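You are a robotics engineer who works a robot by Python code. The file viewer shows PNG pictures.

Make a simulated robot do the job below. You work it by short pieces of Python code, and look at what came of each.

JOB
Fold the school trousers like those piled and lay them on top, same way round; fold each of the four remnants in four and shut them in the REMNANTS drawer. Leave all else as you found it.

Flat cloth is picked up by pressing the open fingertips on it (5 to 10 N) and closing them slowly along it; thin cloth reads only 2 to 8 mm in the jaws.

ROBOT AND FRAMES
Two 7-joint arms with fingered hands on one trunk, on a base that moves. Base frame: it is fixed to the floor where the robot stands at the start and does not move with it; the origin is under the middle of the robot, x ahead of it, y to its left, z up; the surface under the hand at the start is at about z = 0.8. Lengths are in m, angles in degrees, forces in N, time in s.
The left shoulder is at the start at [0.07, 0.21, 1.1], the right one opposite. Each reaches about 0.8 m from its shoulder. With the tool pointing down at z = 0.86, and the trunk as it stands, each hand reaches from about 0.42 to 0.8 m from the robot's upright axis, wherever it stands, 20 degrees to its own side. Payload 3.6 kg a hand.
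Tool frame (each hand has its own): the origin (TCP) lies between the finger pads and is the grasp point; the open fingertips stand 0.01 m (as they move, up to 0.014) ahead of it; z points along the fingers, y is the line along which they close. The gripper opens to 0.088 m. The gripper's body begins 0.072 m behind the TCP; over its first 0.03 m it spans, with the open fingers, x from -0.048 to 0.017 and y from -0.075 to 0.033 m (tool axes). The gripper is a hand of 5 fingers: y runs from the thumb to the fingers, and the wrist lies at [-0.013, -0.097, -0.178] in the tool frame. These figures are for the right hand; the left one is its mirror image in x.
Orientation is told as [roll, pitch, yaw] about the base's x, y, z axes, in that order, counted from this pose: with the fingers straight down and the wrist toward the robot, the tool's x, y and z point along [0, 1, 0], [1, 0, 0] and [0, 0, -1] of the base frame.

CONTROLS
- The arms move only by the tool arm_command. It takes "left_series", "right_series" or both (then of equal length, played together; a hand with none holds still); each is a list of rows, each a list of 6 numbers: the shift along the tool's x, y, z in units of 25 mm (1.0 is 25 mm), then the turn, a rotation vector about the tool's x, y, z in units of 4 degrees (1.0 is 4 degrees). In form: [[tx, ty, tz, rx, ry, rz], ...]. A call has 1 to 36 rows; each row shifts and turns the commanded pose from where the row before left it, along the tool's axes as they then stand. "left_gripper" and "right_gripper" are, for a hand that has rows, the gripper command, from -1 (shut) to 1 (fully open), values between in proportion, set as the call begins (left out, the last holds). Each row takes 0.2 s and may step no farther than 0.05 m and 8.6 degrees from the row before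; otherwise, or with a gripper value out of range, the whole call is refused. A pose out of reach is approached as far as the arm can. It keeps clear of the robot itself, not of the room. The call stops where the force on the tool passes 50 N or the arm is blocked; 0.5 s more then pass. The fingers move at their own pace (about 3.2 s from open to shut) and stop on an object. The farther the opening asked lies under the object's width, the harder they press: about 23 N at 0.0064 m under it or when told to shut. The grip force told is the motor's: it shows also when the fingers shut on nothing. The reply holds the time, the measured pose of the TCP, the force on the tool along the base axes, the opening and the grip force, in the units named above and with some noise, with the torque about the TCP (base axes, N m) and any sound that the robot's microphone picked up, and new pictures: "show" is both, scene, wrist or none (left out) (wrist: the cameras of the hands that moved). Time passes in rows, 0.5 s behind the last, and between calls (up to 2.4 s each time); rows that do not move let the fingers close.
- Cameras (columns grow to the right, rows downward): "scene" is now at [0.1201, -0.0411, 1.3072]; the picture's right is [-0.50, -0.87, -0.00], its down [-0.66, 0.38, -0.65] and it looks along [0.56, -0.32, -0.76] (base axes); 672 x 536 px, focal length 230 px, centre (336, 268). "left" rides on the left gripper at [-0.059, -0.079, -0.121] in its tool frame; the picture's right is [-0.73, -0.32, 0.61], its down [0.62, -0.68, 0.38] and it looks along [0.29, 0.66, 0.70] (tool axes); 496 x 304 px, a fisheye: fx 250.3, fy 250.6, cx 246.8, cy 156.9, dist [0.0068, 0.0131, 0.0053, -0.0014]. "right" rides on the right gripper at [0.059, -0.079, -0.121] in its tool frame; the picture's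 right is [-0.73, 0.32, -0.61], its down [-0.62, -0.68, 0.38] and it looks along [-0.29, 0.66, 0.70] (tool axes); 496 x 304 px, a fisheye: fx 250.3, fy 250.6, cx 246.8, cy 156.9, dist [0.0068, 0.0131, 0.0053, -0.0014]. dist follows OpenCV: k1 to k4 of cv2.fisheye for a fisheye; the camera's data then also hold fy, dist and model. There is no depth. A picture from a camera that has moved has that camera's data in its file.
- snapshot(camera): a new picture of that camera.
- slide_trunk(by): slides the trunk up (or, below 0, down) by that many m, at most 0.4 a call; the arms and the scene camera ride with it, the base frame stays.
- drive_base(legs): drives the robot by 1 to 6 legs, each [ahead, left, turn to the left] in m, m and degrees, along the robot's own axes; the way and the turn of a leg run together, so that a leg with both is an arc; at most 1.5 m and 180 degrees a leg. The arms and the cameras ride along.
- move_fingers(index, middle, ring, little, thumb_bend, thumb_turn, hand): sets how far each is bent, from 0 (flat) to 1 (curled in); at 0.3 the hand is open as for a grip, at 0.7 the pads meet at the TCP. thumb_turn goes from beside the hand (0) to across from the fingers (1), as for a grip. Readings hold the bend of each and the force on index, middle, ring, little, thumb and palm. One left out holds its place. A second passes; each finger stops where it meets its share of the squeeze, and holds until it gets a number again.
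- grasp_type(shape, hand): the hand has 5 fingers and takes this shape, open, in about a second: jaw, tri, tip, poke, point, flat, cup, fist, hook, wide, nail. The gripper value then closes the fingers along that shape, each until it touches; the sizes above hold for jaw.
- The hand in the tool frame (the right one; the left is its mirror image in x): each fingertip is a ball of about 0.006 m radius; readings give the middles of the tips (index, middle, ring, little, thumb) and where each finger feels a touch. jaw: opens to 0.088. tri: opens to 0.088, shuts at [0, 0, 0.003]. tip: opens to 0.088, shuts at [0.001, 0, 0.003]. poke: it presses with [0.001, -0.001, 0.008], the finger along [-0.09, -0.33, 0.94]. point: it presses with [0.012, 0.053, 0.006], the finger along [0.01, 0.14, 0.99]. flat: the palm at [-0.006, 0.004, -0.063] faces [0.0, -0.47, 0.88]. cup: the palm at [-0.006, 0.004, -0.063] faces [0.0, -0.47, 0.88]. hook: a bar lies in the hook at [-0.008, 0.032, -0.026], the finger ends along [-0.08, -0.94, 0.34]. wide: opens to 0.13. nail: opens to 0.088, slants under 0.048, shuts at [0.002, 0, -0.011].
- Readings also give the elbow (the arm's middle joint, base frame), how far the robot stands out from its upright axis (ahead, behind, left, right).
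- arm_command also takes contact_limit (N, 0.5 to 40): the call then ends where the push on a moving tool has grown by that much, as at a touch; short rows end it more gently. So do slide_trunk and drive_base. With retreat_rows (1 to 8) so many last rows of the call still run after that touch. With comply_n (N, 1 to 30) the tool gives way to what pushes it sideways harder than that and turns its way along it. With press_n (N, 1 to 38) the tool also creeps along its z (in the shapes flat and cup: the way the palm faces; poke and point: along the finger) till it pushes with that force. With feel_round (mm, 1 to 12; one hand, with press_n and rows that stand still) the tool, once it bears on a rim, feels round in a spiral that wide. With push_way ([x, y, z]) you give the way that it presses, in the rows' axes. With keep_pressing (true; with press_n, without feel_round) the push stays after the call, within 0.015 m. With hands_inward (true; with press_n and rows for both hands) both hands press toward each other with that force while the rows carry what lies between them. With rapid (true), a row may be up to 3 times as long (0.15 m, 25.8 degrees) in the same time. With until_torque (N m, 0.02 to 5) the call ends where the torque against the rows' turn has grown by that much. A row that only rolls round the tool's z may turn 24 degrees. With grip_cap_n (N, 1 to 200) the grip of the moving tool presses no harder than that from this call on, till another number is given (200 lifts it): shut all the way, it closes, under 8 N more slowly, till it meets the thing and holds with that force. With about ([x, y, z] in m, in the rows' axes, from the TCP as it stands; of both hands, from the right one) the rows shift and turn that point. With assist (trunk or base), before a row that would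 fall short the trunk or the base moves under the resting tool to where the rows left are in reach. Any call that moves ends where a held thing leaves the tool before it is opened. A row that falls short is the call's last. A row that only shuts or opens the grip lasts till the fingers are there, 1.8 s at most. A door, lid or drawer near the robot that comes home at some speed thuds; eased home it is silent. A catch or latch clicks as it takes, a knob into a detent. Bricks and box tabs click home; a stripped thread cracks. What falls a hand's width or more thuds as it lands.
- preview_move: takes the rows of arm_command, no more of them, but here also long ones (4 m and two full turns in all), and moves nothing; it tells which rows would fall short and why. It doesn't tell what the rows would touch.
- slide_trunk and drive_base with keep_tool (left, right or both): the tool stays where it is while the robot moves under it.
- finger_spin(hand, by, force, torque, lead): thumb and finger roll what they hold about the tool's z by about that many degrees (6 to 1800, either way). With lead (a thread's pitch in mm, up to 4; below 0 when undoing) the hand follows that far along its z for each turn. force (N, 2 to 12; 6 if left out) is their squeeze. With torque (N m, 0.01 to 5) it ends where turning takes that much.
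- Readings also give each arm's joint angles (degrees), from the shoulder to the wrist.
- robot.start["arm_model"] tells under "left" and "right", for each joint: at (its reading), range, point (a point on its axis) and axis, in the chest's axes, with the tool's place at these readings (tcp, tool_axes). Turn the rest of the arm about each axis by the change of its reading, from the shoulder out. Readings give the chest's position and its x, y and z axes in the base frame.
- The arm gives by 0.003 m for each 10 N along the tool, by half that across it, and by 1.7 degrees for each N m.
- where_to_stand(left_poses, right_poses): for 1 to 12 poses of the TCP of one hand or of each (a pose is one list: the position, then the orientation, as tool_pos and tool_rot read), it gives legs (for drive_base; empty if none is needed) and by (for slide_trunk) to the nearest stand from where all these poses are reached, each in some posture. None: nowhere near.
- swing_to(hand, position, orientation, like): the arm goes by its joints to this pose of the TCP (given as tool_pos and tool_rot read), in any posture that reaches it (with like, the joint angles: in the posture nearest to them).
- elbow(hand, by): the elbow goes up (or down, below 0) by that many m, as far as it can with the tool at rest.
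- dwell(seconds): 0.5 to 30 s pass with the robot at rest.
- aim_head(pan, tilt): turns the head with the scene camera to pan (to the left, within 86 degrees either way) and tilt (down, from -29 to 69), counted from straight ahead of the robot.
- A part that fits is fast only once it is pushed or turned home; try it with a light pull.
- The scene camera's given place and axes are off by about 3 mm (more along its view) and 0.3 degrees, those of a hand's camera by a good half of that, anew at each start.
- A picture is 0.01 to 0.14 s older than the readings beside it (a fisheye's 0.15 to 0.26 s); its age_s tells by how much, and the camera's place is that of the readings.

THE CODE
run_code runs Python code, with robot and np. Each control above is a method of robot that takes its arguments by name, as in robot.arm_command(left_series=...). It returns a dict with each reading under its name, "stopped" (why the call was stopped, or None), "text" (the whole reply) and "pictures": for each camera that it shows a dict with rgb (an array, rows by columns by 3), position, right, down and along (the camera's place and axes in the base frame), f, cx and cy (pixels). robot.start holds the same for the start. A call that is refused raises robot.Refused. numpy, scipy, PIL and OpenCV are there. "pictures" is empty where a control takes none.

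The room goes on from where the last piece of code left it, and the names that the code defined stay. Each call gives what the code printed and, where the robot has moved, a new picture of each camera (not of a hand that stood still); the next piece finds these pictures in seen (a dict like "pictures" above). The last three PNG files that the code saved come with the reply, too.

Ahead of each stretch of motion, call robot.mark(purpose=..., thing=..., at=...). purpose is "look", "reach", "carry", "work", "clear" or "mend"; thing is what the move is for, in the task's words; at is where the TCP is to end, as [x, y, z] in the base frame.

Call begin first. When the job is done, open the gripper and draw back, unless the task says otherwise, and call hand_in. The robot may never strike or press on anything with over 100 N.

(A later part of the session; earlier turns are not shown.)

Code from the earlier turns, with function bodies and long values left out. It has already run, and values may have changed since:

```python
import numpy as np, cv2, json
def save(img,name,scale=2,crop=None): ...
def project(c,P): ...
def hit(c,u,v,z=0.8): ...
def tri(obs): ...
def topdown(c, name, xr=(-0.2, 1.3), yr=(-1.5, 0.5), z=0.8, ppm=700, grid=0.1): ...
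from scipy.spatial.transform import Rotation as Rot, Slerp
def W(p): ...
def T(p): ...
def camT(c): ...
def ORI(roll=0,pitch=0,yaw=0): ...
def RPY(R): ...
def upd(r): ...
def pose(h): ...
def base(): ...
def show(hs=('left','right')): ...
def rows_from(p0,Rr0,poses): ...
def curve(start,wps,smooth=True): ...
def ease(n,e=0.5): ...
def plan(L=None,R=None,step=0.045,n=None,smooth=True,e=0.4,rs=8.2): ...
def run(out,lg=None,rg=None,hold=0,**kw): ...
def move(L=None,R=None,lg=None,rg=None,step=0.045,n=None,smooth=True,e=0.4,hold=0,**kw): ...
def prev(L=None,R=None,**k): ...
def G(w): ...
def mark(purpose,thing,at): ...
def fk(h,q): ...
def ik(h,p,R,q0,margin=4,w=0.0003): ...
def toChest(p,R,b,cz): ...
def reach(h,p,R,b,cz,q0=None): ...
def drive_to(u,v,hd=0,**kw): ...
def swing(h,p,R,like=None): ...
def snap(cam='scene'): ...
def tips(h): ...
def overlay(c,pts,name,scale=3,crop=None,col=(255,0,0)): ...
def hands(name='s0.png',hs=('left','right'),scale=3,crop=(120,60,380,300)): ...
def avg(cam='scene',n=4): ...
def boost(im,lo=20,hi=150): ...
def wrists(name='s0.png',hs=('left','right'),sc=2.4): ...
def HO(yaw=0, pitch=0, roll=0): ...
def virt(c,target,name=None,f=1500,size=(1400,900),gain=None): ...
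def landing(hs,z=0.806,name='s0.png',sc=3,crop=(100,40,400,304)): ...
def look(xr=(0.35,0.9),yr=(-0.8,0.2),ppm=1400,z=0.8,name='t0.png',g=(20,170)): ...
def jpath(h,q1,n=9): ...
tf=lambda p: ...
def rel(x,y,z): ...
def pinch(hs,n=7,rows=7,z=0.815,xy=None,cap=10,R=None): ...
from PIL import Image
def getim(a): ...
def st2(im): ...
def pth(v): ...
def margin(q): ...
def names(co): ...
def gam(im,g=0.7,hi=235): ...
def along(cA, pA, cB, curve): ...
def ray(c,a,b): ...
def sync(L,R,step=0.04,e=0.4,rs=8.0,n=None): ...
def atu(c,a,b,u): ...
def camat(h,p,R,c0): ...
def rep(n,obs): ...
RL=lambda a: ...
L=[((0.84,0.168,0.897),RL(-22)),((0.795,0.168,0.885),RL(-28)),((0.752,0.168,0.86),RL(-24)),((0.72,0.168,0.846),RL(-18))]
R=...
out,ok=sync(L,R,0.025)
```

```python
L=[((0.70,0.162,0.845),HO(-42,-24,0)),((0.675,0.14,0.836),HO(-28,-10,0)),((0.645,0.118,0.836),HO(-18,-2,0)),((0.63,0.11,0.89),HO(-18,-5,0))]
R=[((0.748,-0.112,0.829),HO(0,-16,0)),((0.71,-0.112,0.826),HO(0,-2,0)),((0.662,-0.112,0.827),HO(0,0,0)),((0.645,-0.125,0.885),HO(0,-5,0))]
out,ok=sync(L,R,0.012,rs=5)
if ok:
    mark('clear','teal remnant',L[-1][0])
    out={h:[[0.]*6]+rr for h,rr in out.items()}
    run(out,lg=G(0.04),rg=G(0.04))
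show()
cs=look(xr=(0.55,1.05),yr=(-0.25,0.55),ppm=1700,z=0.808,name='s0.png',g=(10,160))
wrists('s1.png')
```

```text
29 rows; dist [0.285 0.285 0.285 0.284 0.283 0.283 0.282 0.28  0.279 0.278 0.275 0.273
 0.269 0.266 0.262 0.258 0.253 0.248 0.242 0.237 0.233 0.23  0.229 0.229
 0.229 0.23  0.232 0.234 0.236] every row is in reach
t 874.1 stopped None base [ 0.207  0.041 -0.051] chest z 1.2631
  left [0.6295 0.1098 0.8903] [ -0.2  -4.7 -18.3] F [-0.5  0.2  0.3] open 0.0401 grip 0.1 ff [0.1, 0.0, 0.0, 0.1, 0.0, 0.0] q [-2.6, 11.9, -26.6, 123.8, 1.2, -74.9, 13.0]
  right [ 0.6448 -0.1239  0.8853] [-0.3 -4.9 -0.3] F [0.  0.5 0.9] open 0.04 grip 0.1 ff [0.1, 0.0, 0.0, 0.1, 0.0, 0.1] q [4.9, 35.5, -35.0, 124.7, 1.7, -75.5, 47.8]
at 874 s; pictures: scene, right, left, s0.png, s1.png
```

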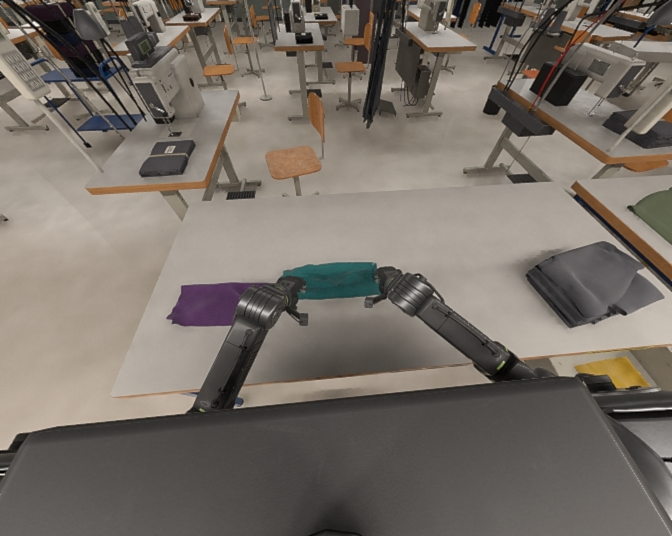

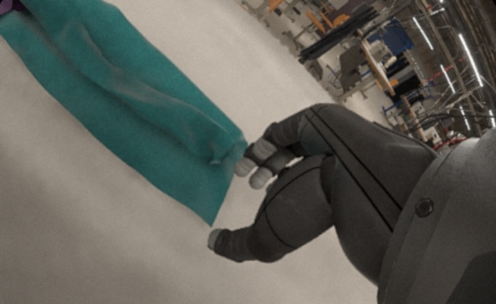

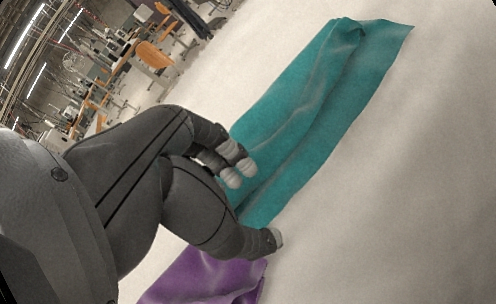

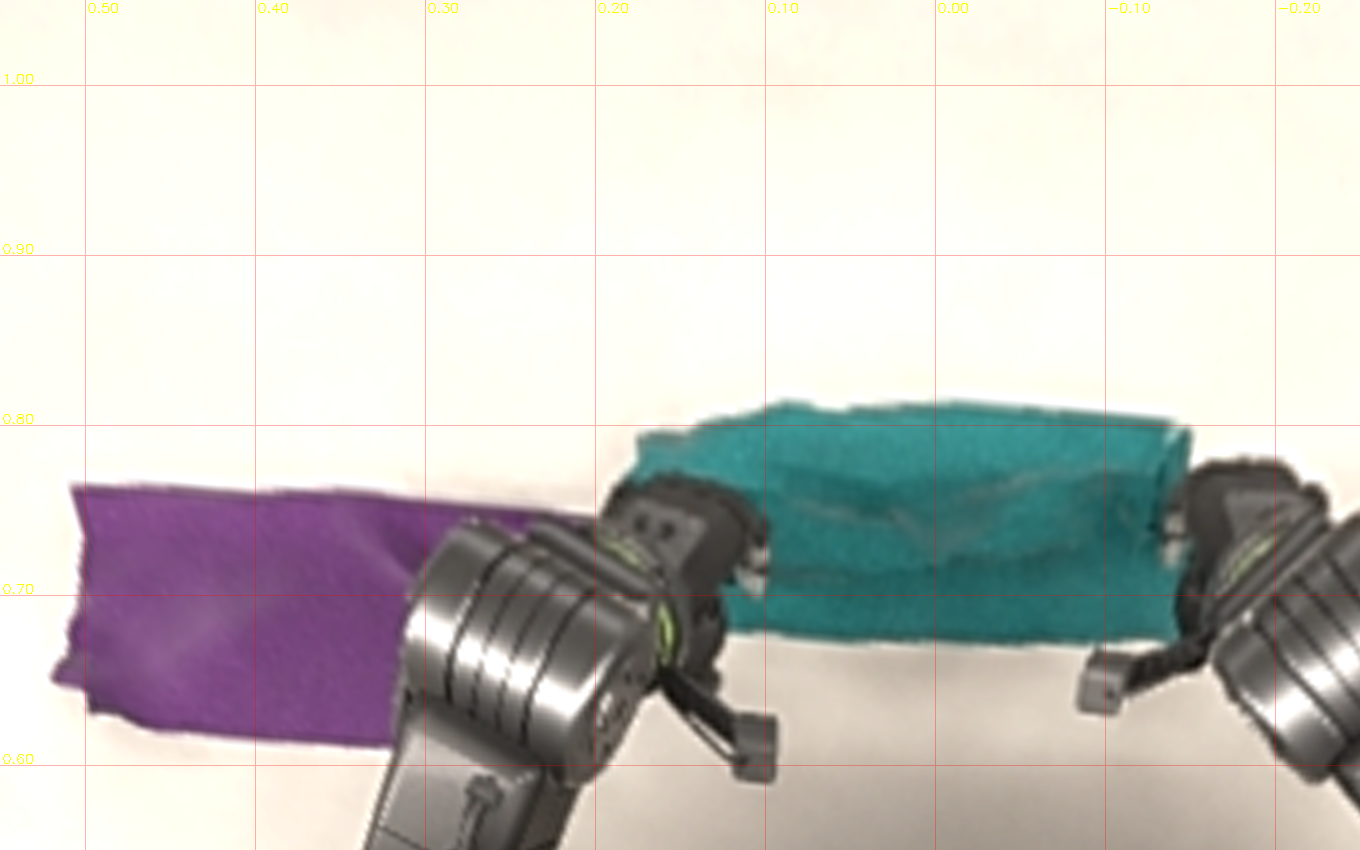

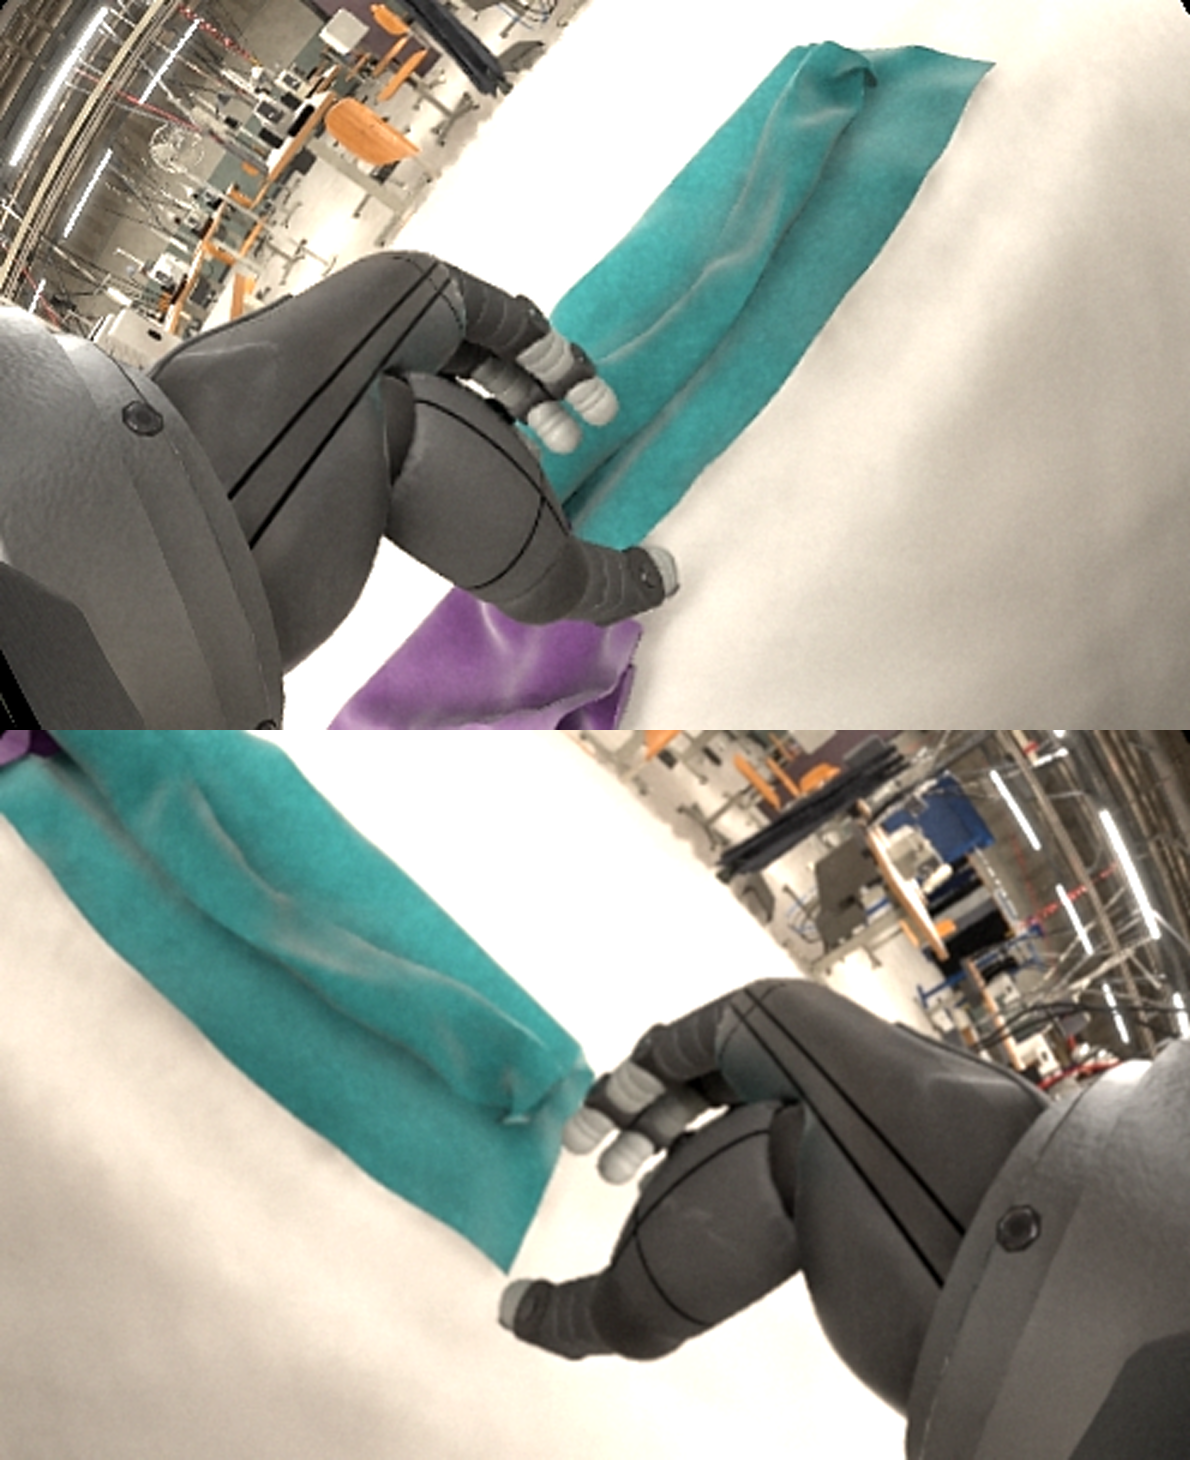

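```python
cl=avg('left',10); cr=avg('right',10); cs=avg('scene',10)
def stretch(im,lo,hi):
    g=im[...,1].astype(float); return np.repeat(np.clip((g-lo)*255/(hi-lo),0,255).astype(np.uint8)[...,None],3,-1)
vl=virt(cl,(0.75,-0.02,0.815),None,f=1900,size=(1400,900)); Image.fromarray(stretch(vl['rgb'],55,160)).save('s0.png')
vr=virt(cr,(0.75,-0.03,0.815),None,f=1300,size=(1400,900)); Image.fromarray(stretch(vr['rgb'],35,100)).save('s1.png')
vs=virt(cs,(0.75,0.0,0.815),None,f=3400,size=(1400,700)); Image.fromarray(stretch(vs['rgb'],50,120)).save('s2.png')
print(cl['position'],cr['position'])
```

```text
[0.52678708 0.08206253 1.0049    ] [ 0.5564995 -0.0633865  0.9985   ]
at 874 s; pictures: s0.png, s1.png, s2.png
```

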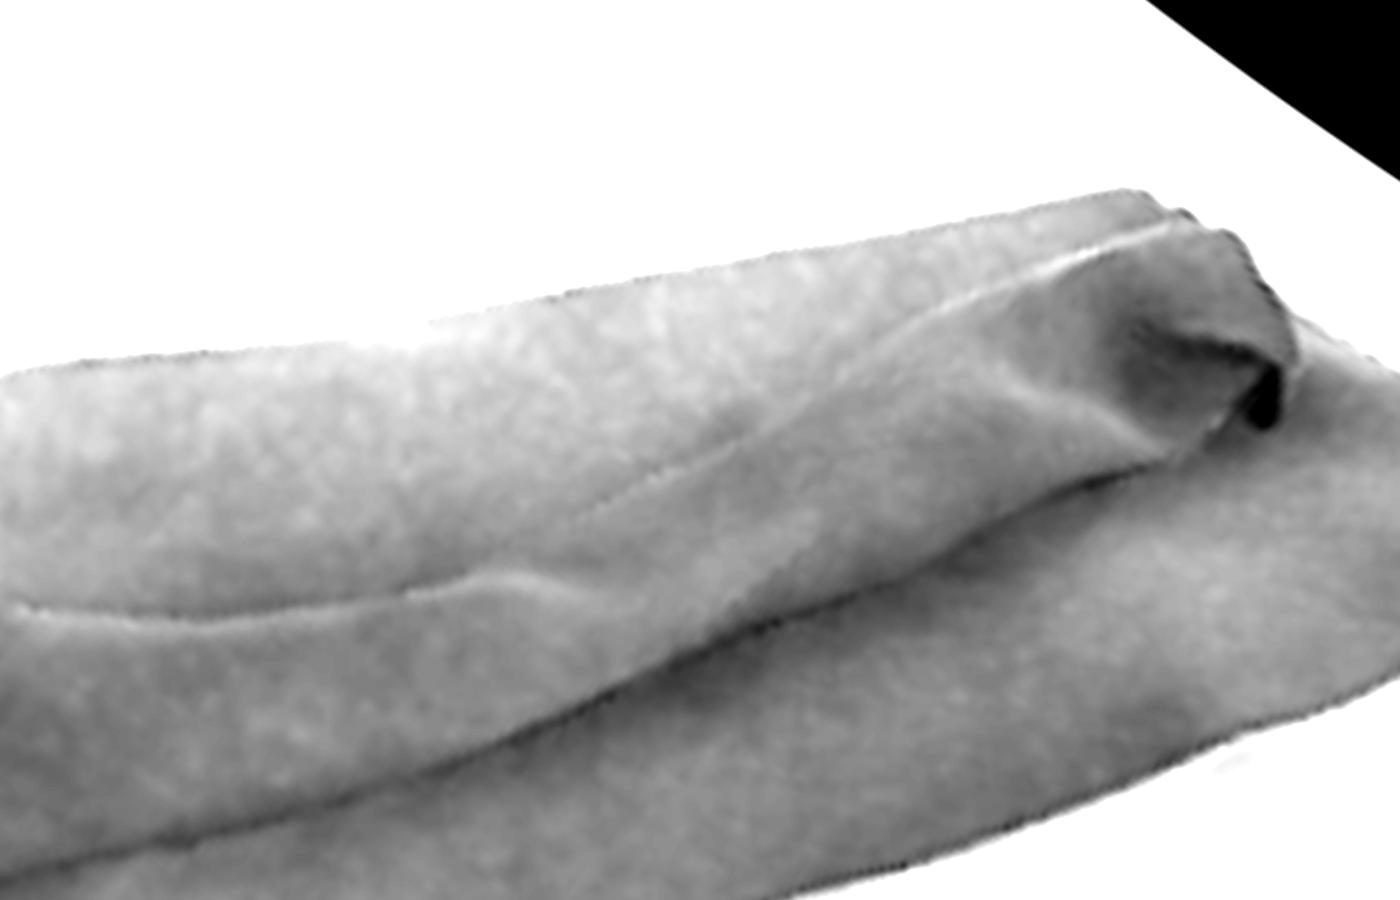

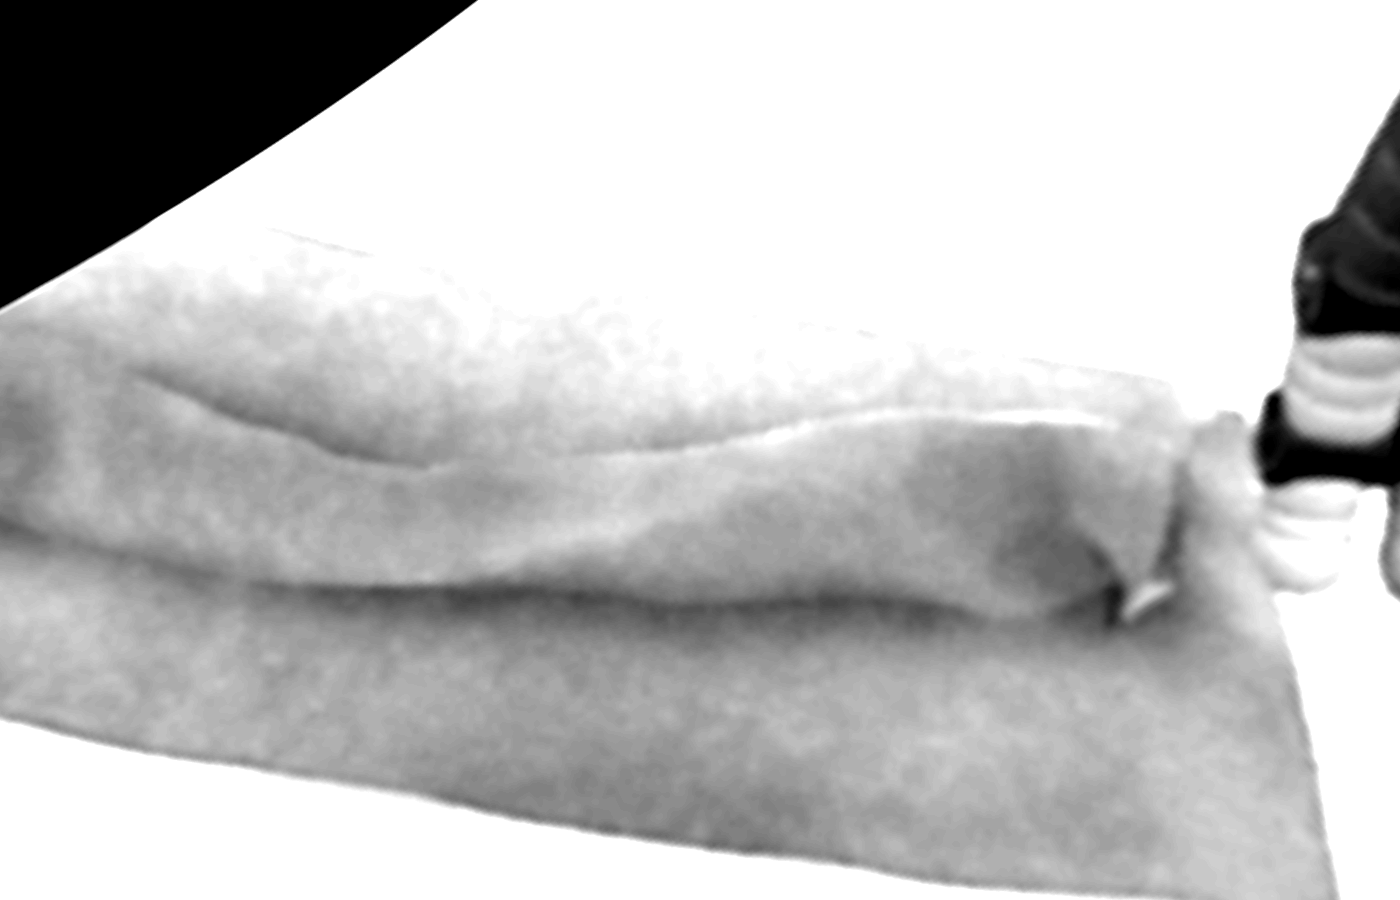

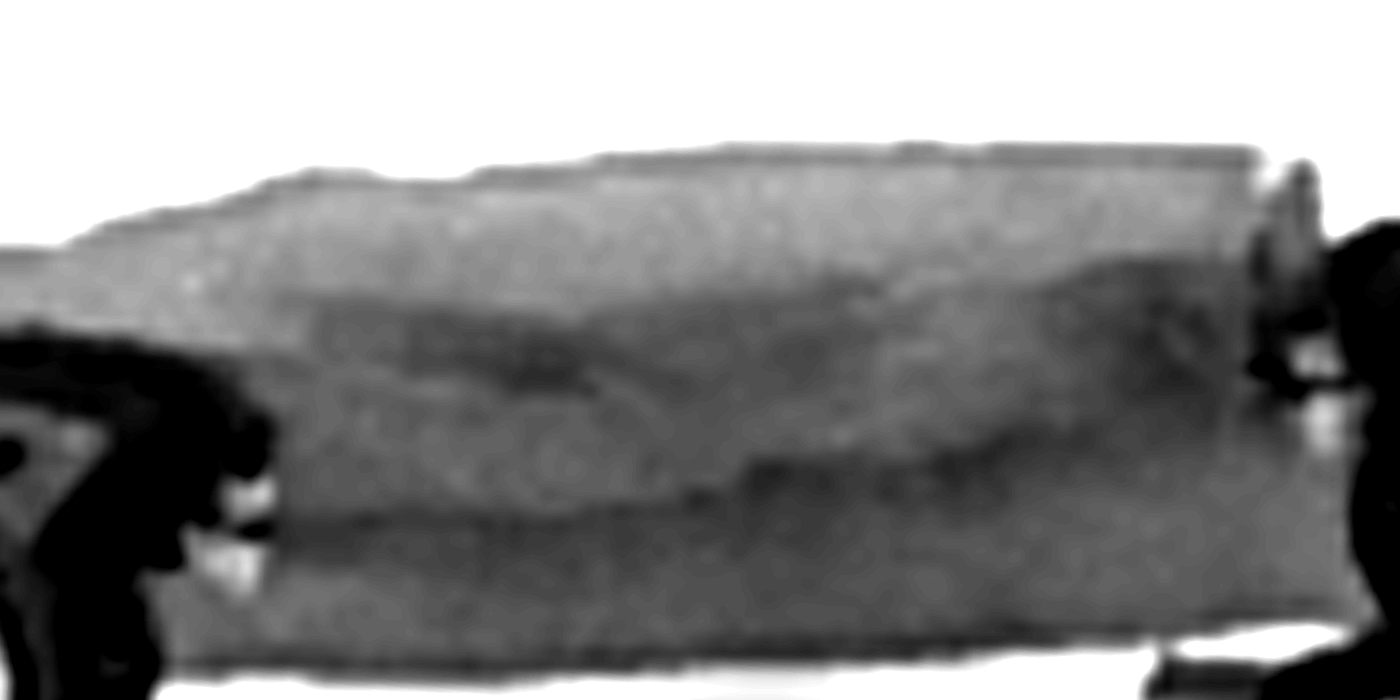

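```python
top_r=[(135,372),(230,415),(330,455),(430,470),(560,460),(700,445),(850,415),(1000,415),(1110,422)]
for q in [(10,608),(200,625),(400,598),(500,575),(700,462),(900,325),(1050,265),(1170,222)]:
    print(q,along(vl,q,vr,top_r))
near_r=[(0,520),(130,555),(300,587),(480,588),(700,603),(880,597),(1020,618),(1110,600)]
for q in [(0,878),(200,838),(450,765),(700,648),(900,578),(1080,485),(1170,458)]:
    print('near',q,along(vl,q,vr,near_r))
print(tri([(vl,1265,428),(vr,1125,620)]),tri([(vl,1140,328),(vr,1075,525)]),tri([(vl,1130,190),(vr,1170,385),(vs,1255,150)]))
```

```text
(10, 608) (np.float64(9.7), array([0.7425, 0.0879, 0.8264]), array([135., 372.]))
(200, 625) (np.float64(0.0), array([1.3871, 0.0089, 0.2471]), array([781., 429.]))
(400, 598) (np.float64(0.2), array([0.7317, 0.0363, 0.8188]), array([359., 459.]))
(500, 575) (np.float64(2.8), array([0.731 , 0.0213, 0.8186]), array([430., 470.]))
(700, 462) (np.float64(0.3), array([ 0.7413, -0.0161,  0.8199]), array([624., 453.]))
(900, 325) (np.float64(0.2), array([0.6499, 0.0058, 0.9081]), array([206., 404.]))
(1050, 265) (np.float64(0.6), array([ 0.6391, -0.0019,  0.9187]), array([202., 402.]))
(1170, 222) (np.float64(0.0), array([ 0.7067, -0.0718,  0.8687]), array([925., 415.]))
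near (0, 878) (np.float64(0.7), array([0.7061, 0.0973, 0.8154]), array([ 16., 524.]))
near (200, 838) (np.float64(0.5), array([0.7051, 0.0727, 0.8119]), array([137., 556.]))
near (450, 765) (np.float64(0.7), array([0.699 , 0.0399, 0.8172]), array([279., 583.]))
near (700, 648) (np.float64(0.7), array([0.6681, 0.0175, 0.8566]), array([279., 583.]))
near (900, 578) (np.float64(0.2), array([ 0.8919, -0.1512,  0.6241]), array([1084.,  605.]))
near (1080, 485) (np.float64(0.0), array([ 0.7058, -0.0627,  0.8257]), array([842., 598.]))
near (1170, 458) (np.float64(0.2), array([ 0.7331, -0.1037,  0.7982]), array([1050.,  612.]))
(array([ 0.72494093, -0.11575696,  0.8071498 ]), [array([-1.2, -2.4]), array([0.1, 2.4])]) (array([ 0.7469168 , -0.10592305,  0.81356684]), [array([ 7.5, 14.9]), array([ -0.8, -14.9])]) (array([ 0.79460753, -0.1329108 ,  0.81274349]), [array([-10.3,   1.8]), array([19.2, -8.7]), array([-8. , 11.4])])
at 874 s; pictures: none, as the robot has not moved
```

```python
Rl_=HO(-16,2,0); Rr_=HO(14,2,0)
def tcp_for(h,tip_xy,R,zc,w):
    # TCP so that the middle fingertip centre is at tip_xy, zc
    sx=1 if h=='left' else -1
    loc=np.array([0.009*sx,w/2+0.006,0.003])
    return np.array([*tip_xy,zc])-R@loc
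w=0.05
l0=tcp_for('left',(0.768,0.055),Rl_,0.8135,w); r0=tcp_for('right',(0.783,-0.095),Rr_,0.8135,w)
print(l0,r0)
L=[((0.70,0.075,0.885),Rl_),(l0+[0.003,0,0.03],Rl_)]
R=[((0.71,-0.105,0.885),Rr_),(r0+[0.003,0,0.03],Rr_)]
out,ok=sync(L,R,0.03)
if ok:
    mark('mend','teal remnant',l0)
    run(out,lg=G(w),rg=G(w))
show(); print(tips('left').round(3),tips('right').round(3))
landing(['left','right'],z=0.8135,sc=3,crop=(60,20,440,304))
```

```text
[0.73583895 0.05485934 0.81758006] [ 0.75086345 -0.09373702  0.81758006]
6 rows; dist [0.221 0.204 0.186 0.171 0.158 0.149] every row is in reach
t 875.9 stopped None base [ 0.207  0.041 -0.051] chest z 1.2632
  left [0.7391 0.055  0.848 ] [  0.1   1.9 -16.2] F [-0.7  1.   1. ] open 0.0488 grip 0.0 ff [0.0, 0.0, 0.0, 0.1, 0.0, 0.0] q [28.1, 12.0, -46.5, 89.0, 10.5, -69.5, 31.2]
  right [ 0.754  -0.0936  0.8481] [ 0.1  1.9 14.2] F [-0.3  0.6  0.7] open 0.0482 grip 0.1 ff [0.1, 0.0, 0.0, 0.1, 0.0, 0.0] q [26.2, 26.4, -40.4, 92.9, 22.0, -64.5, 25.6]
[[0.767 0.042 0.845]
 [0.771 0.055 0.844]
 [0.777 0.068 0.847]
 [0.781 0.08  0.857]
 [0.708 0.064 0.847]] [[ 0.783 -0.081  0.844]
 [ 0.786 -0.095  0.844]
 [ 0.79  -0.109  0.847]
 [ 0.795 -0.12   0.857]
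 [ 0.723 -0.102  0.847]]
at 876 s; pictures: scene, right, left
```

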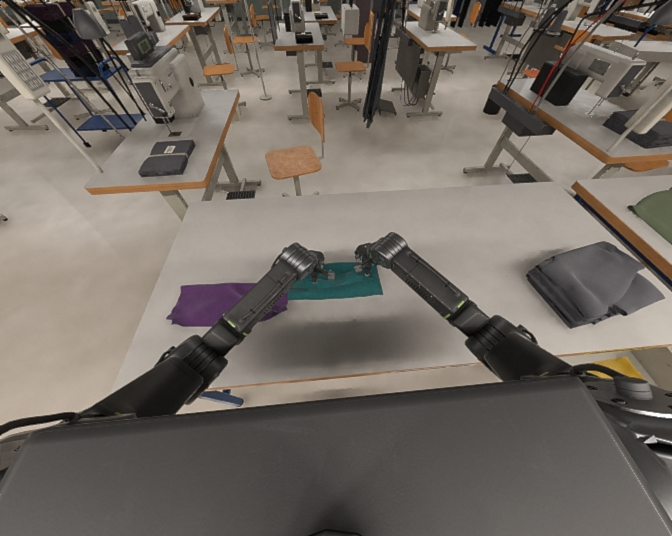

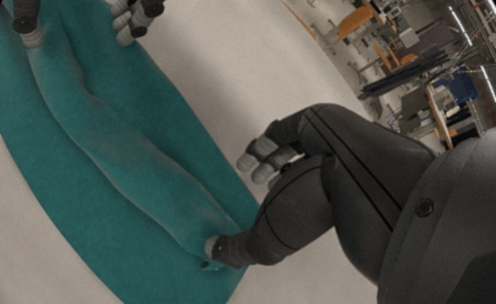

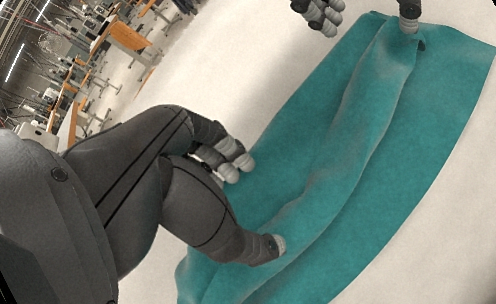

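```python
cl=avg('left',10); cr=avg('right',10)
for i,(c,h,lo,hi) in enumerate([(cl,'left',45,160),(cr,'right',25,95)]):
    c2=dict(c); c2['rgb']=stretch(c['rgb'],lo,hi)
    im=topdown(c2,None,xr=(0.65,0.83),yr=(-0.17,0.2),ppm=3600,z=0.815,grid=0.05)
    for t in np.vstack([tips('left'),tips('right')]):
        cv2.circle(im,(int((0.2-t[1])*3600),int((0.83-t[0])*3600)),20,(255,255,0),1)
    Image.fromarray(im).save('s%d.png'%i)
```

```text
at 876 s; pictures: s0.png, s1.png
```

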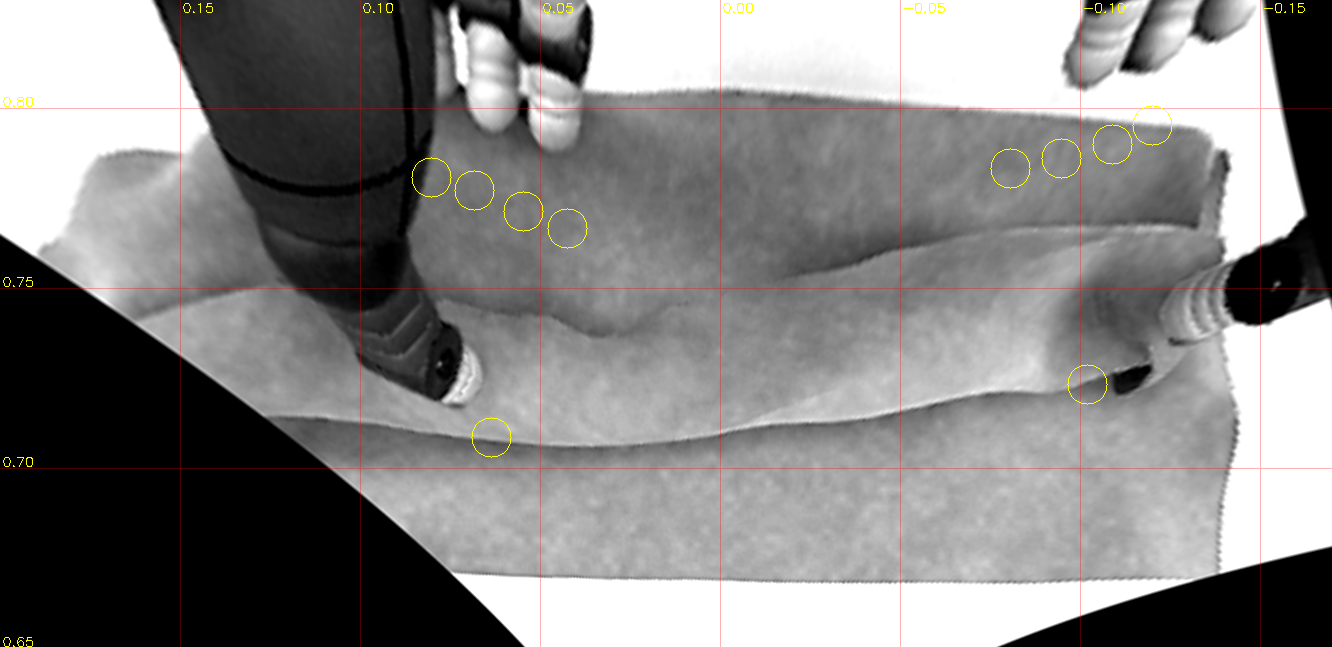

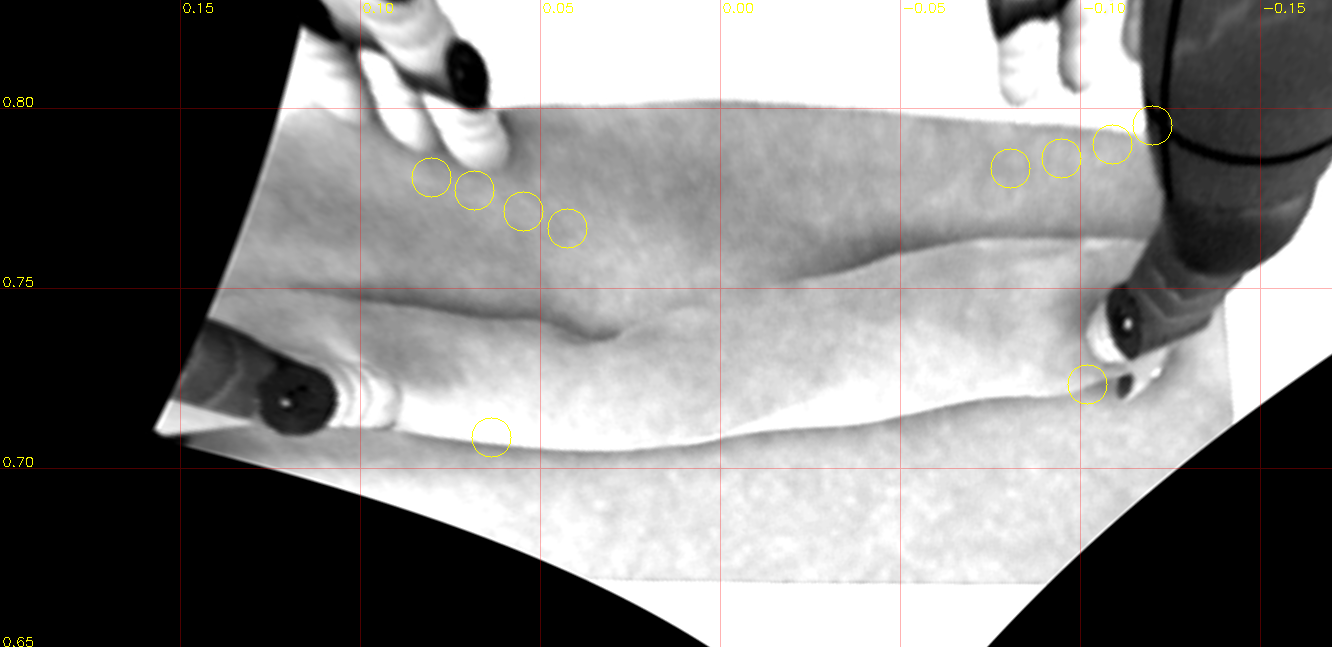

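```python
w=0.072
l0=tcp_for('left',(0.762,0.055),Rl_,0.8135,w); r0=tcp_for('right',(0.780,-0.09),Rr_,0.8135,w)
mark('mend','teal remnant',l0-[0.09,0,0])
out,ok=sync([(l0+[0,0,0.018],Rl_)],[(r0+[0,0,0.018],Rr_)],0.008)
run(out,lg=G(w),rg=G(w),hold=1)
tl,tr=tips('left'),tips('right'); print(tl.round(4),tr.round(4))
dl=0.8135-tl[:3,2].min(); dr=0.8135-tr[:3,2].min()
pl=pose('left')[0]+[0,0,dl]; pr=pose('right')[0]+[0,0,dr]
L=[(pl,Rl_),(pl+[-0.02,0,0],Rl_),(pl+[-0.05,0,0],Rl_)]
R=[(pr,Rr_),(pr+[-0.02,0,0],Rr_),(pr+[-0.052,0,0],Rr_)]
out,ok=sync(L,R,0.01)
if ok: run(out)
show()
wrists('s0.png')
```

```text
4 rows; dist [0.15 0.15 0.15 0.15] every row is in reach
[[0.7574 0.0407 0.8312]
 [0.7622 0.0545 0.8318]
 [0.7662 0.0672 0.8345]
 [0.7707 0.0803 0.8466]
 [0.6779 0.0691 0.8351]] [[ 0.7763 -0.076   0.8314]
 [ 0.7809 -0.0901  0.8324]
 [ 0.7835 -0.1033  0.8342]
 [ 0.7864 -0.1163  0.8476]
 [ 0.6959 -0.1009  0.8349]]
11 rows; dist [0.15  0.15  0.15  0.15  0.15  0.15  0.149 0.149 0.149 0.149 0.149] every row is in reach
t 880.1 stopped None base [ 0.207  0.041 -0.051] chest z 1.2632
  left [0.6693 0.0573 0.8183] [  0.1   1.9 -15.7] F [-0.2  0.6  0.5] open 0.0698 grip 0.1 ff [0.0, 0.0, 0.0, 0.0, 0.0, 0.0] q [17.2, 15.5, -48.5, 99.5, 3.1, -70.0, 36.2]
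  right [ 0.6857 -0.0911  0.8178] [-0.3  2.1 14.1] F [0.4 0.4 0.1] open 0.0707 grip 0.0 ff [0.0, 0.0, 0.0, 0.0, 0.0, 0.0] q [14.9, 29.9, -40.9, 103.2, 14.7, -63.7, 31.2]
at 880 s; pictures: scene, right, left, s0.png
```

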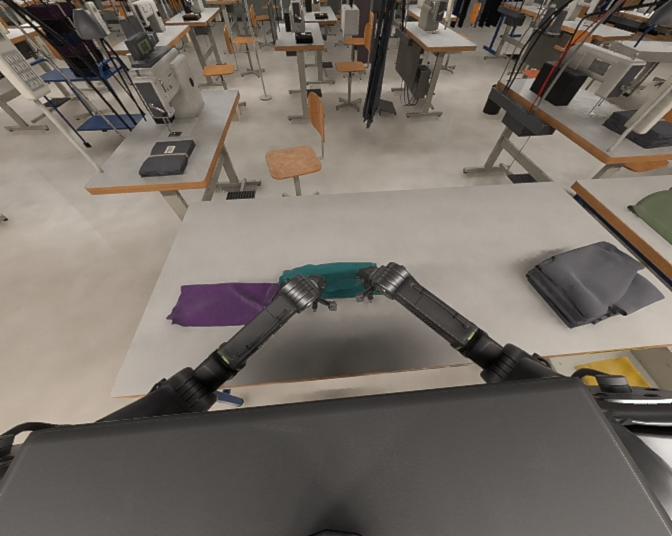

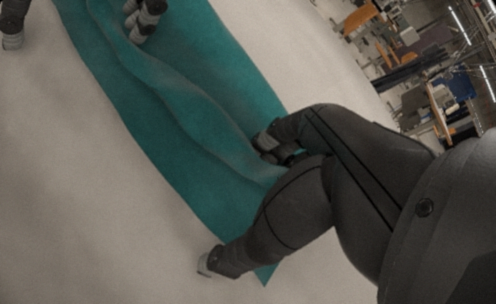

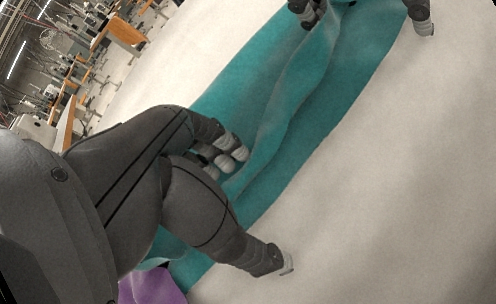

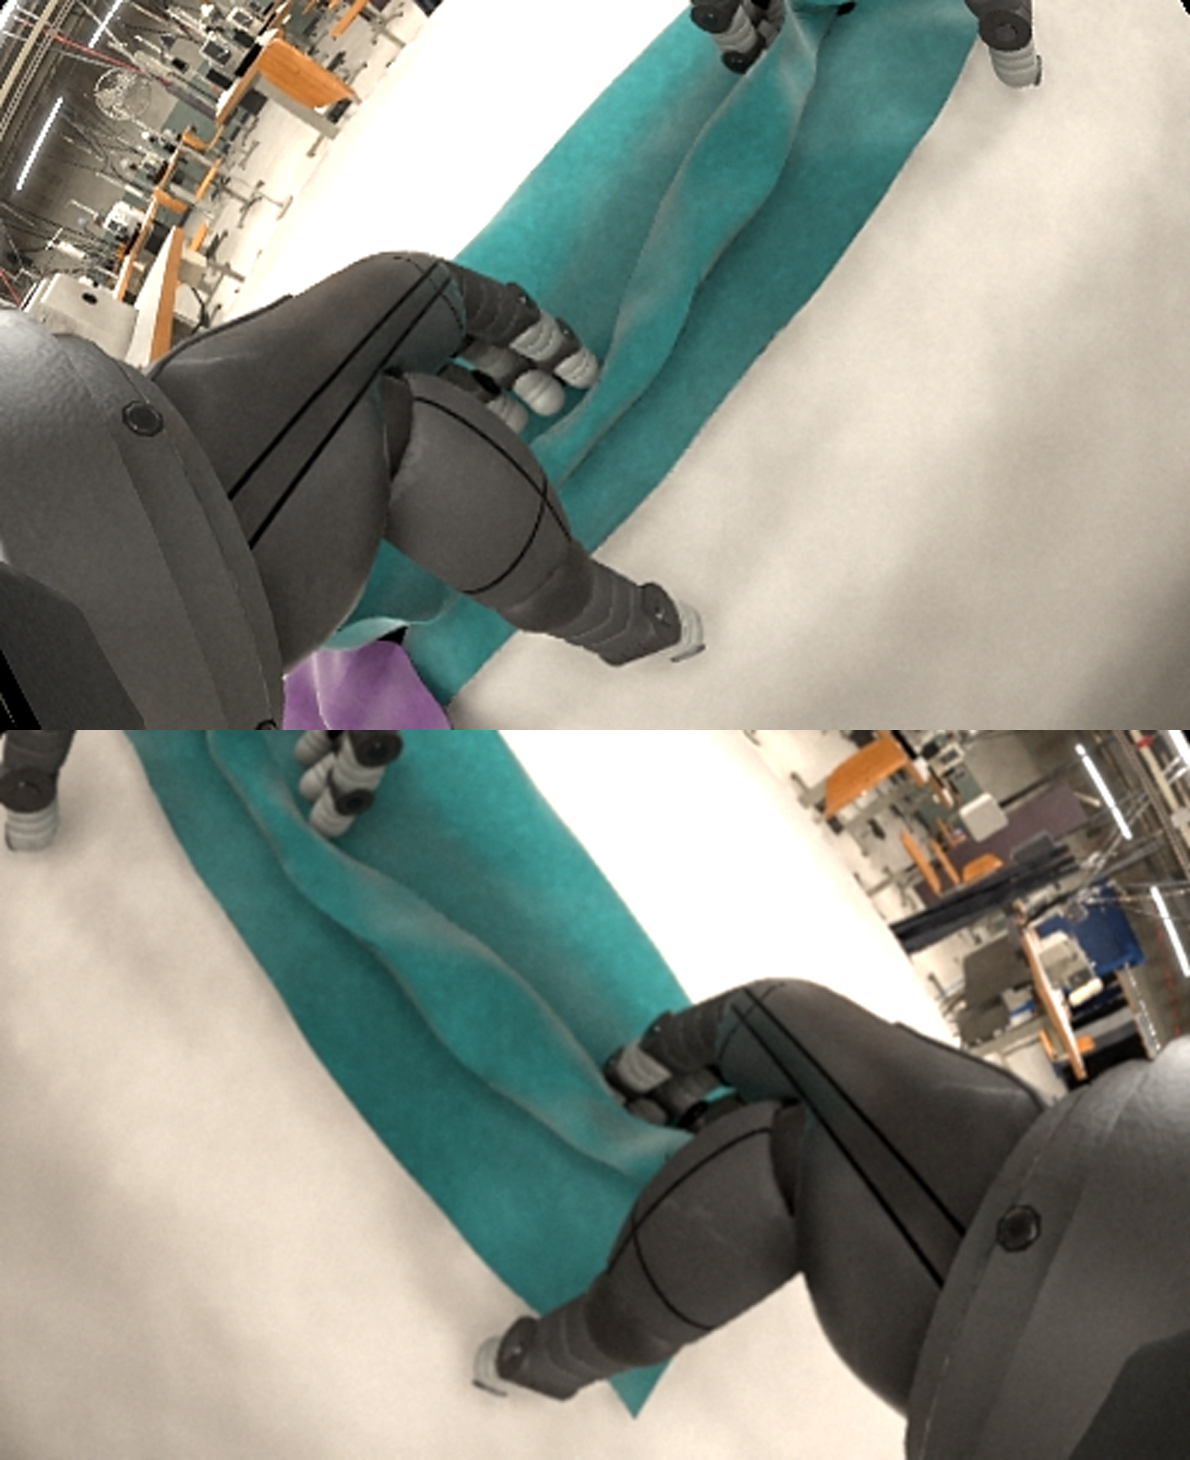

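```python
pl=pose('left')[0]; pr=pose('right')[0]
L=[(pl+[-0.025,0,0],Rl_),(pl+[-0.047,0,0],HO(-20,0,0)),(pl+[-0.055,0.02,0.03],HO(-26,-5,0)),(pl+[-0.05,0.09,0.09],HO(-45,-8,0))]
R=[(pr+[-0.033,0,0],Rr_),(pr+[-0.063,0,0],HO(16,0,0)),(pr+[-0.07,-0.01,0.03],HO(18,-5,0)),(pr+[-0.06,-0.05,0.09],HO(25,-8,0))]
out,ok=sync(L,R,0.018)
if ok: run(out)
show()
cs=look(xr=(0.55,0.95),yr=(-0.25,0.55),ppm=1700,z=0.808,name='s0.png',g=(10,160))
wrists('s1.png')
```

```text
17 rows; dist [0.149 0.149 0.149 0.149 0.148 0.148 0.154 0.167 0.181 0.195 0.209 0.223
 0.237 0.252 0.265 0.278 0.288] every row is in reach
t 885.1 stopped None base [ 0.207  0.041 -0.051] chest z 1.2625
  left [0.6192 0.1484 0.9067] [ -0.4  -8.3 -45. ] F [-0.7  0.2  0.2] open 0.0698 grip 0.1 ff [0.1, 0.0, 0.1, 0.0, 0.0, 0.0] q [17.7, 51.3, -47.6, 125.4, 36.6, -49.3, 14.7]
  right [ 0.6255 -0.1411  0.9076] [ 0.2 -8.1 24.9] F [-0.7  0.5  0.6] open 0.0707 grip 0.1 ff [0.0, 0.0, 0.1, 0.0, 0.1, 0.0] q [3.7, 54.8, -33.5, 129.1, 24.0, -52.9, 31.8]
at 885 s; pictures: scene, right, left, s0.png, s1.png
```

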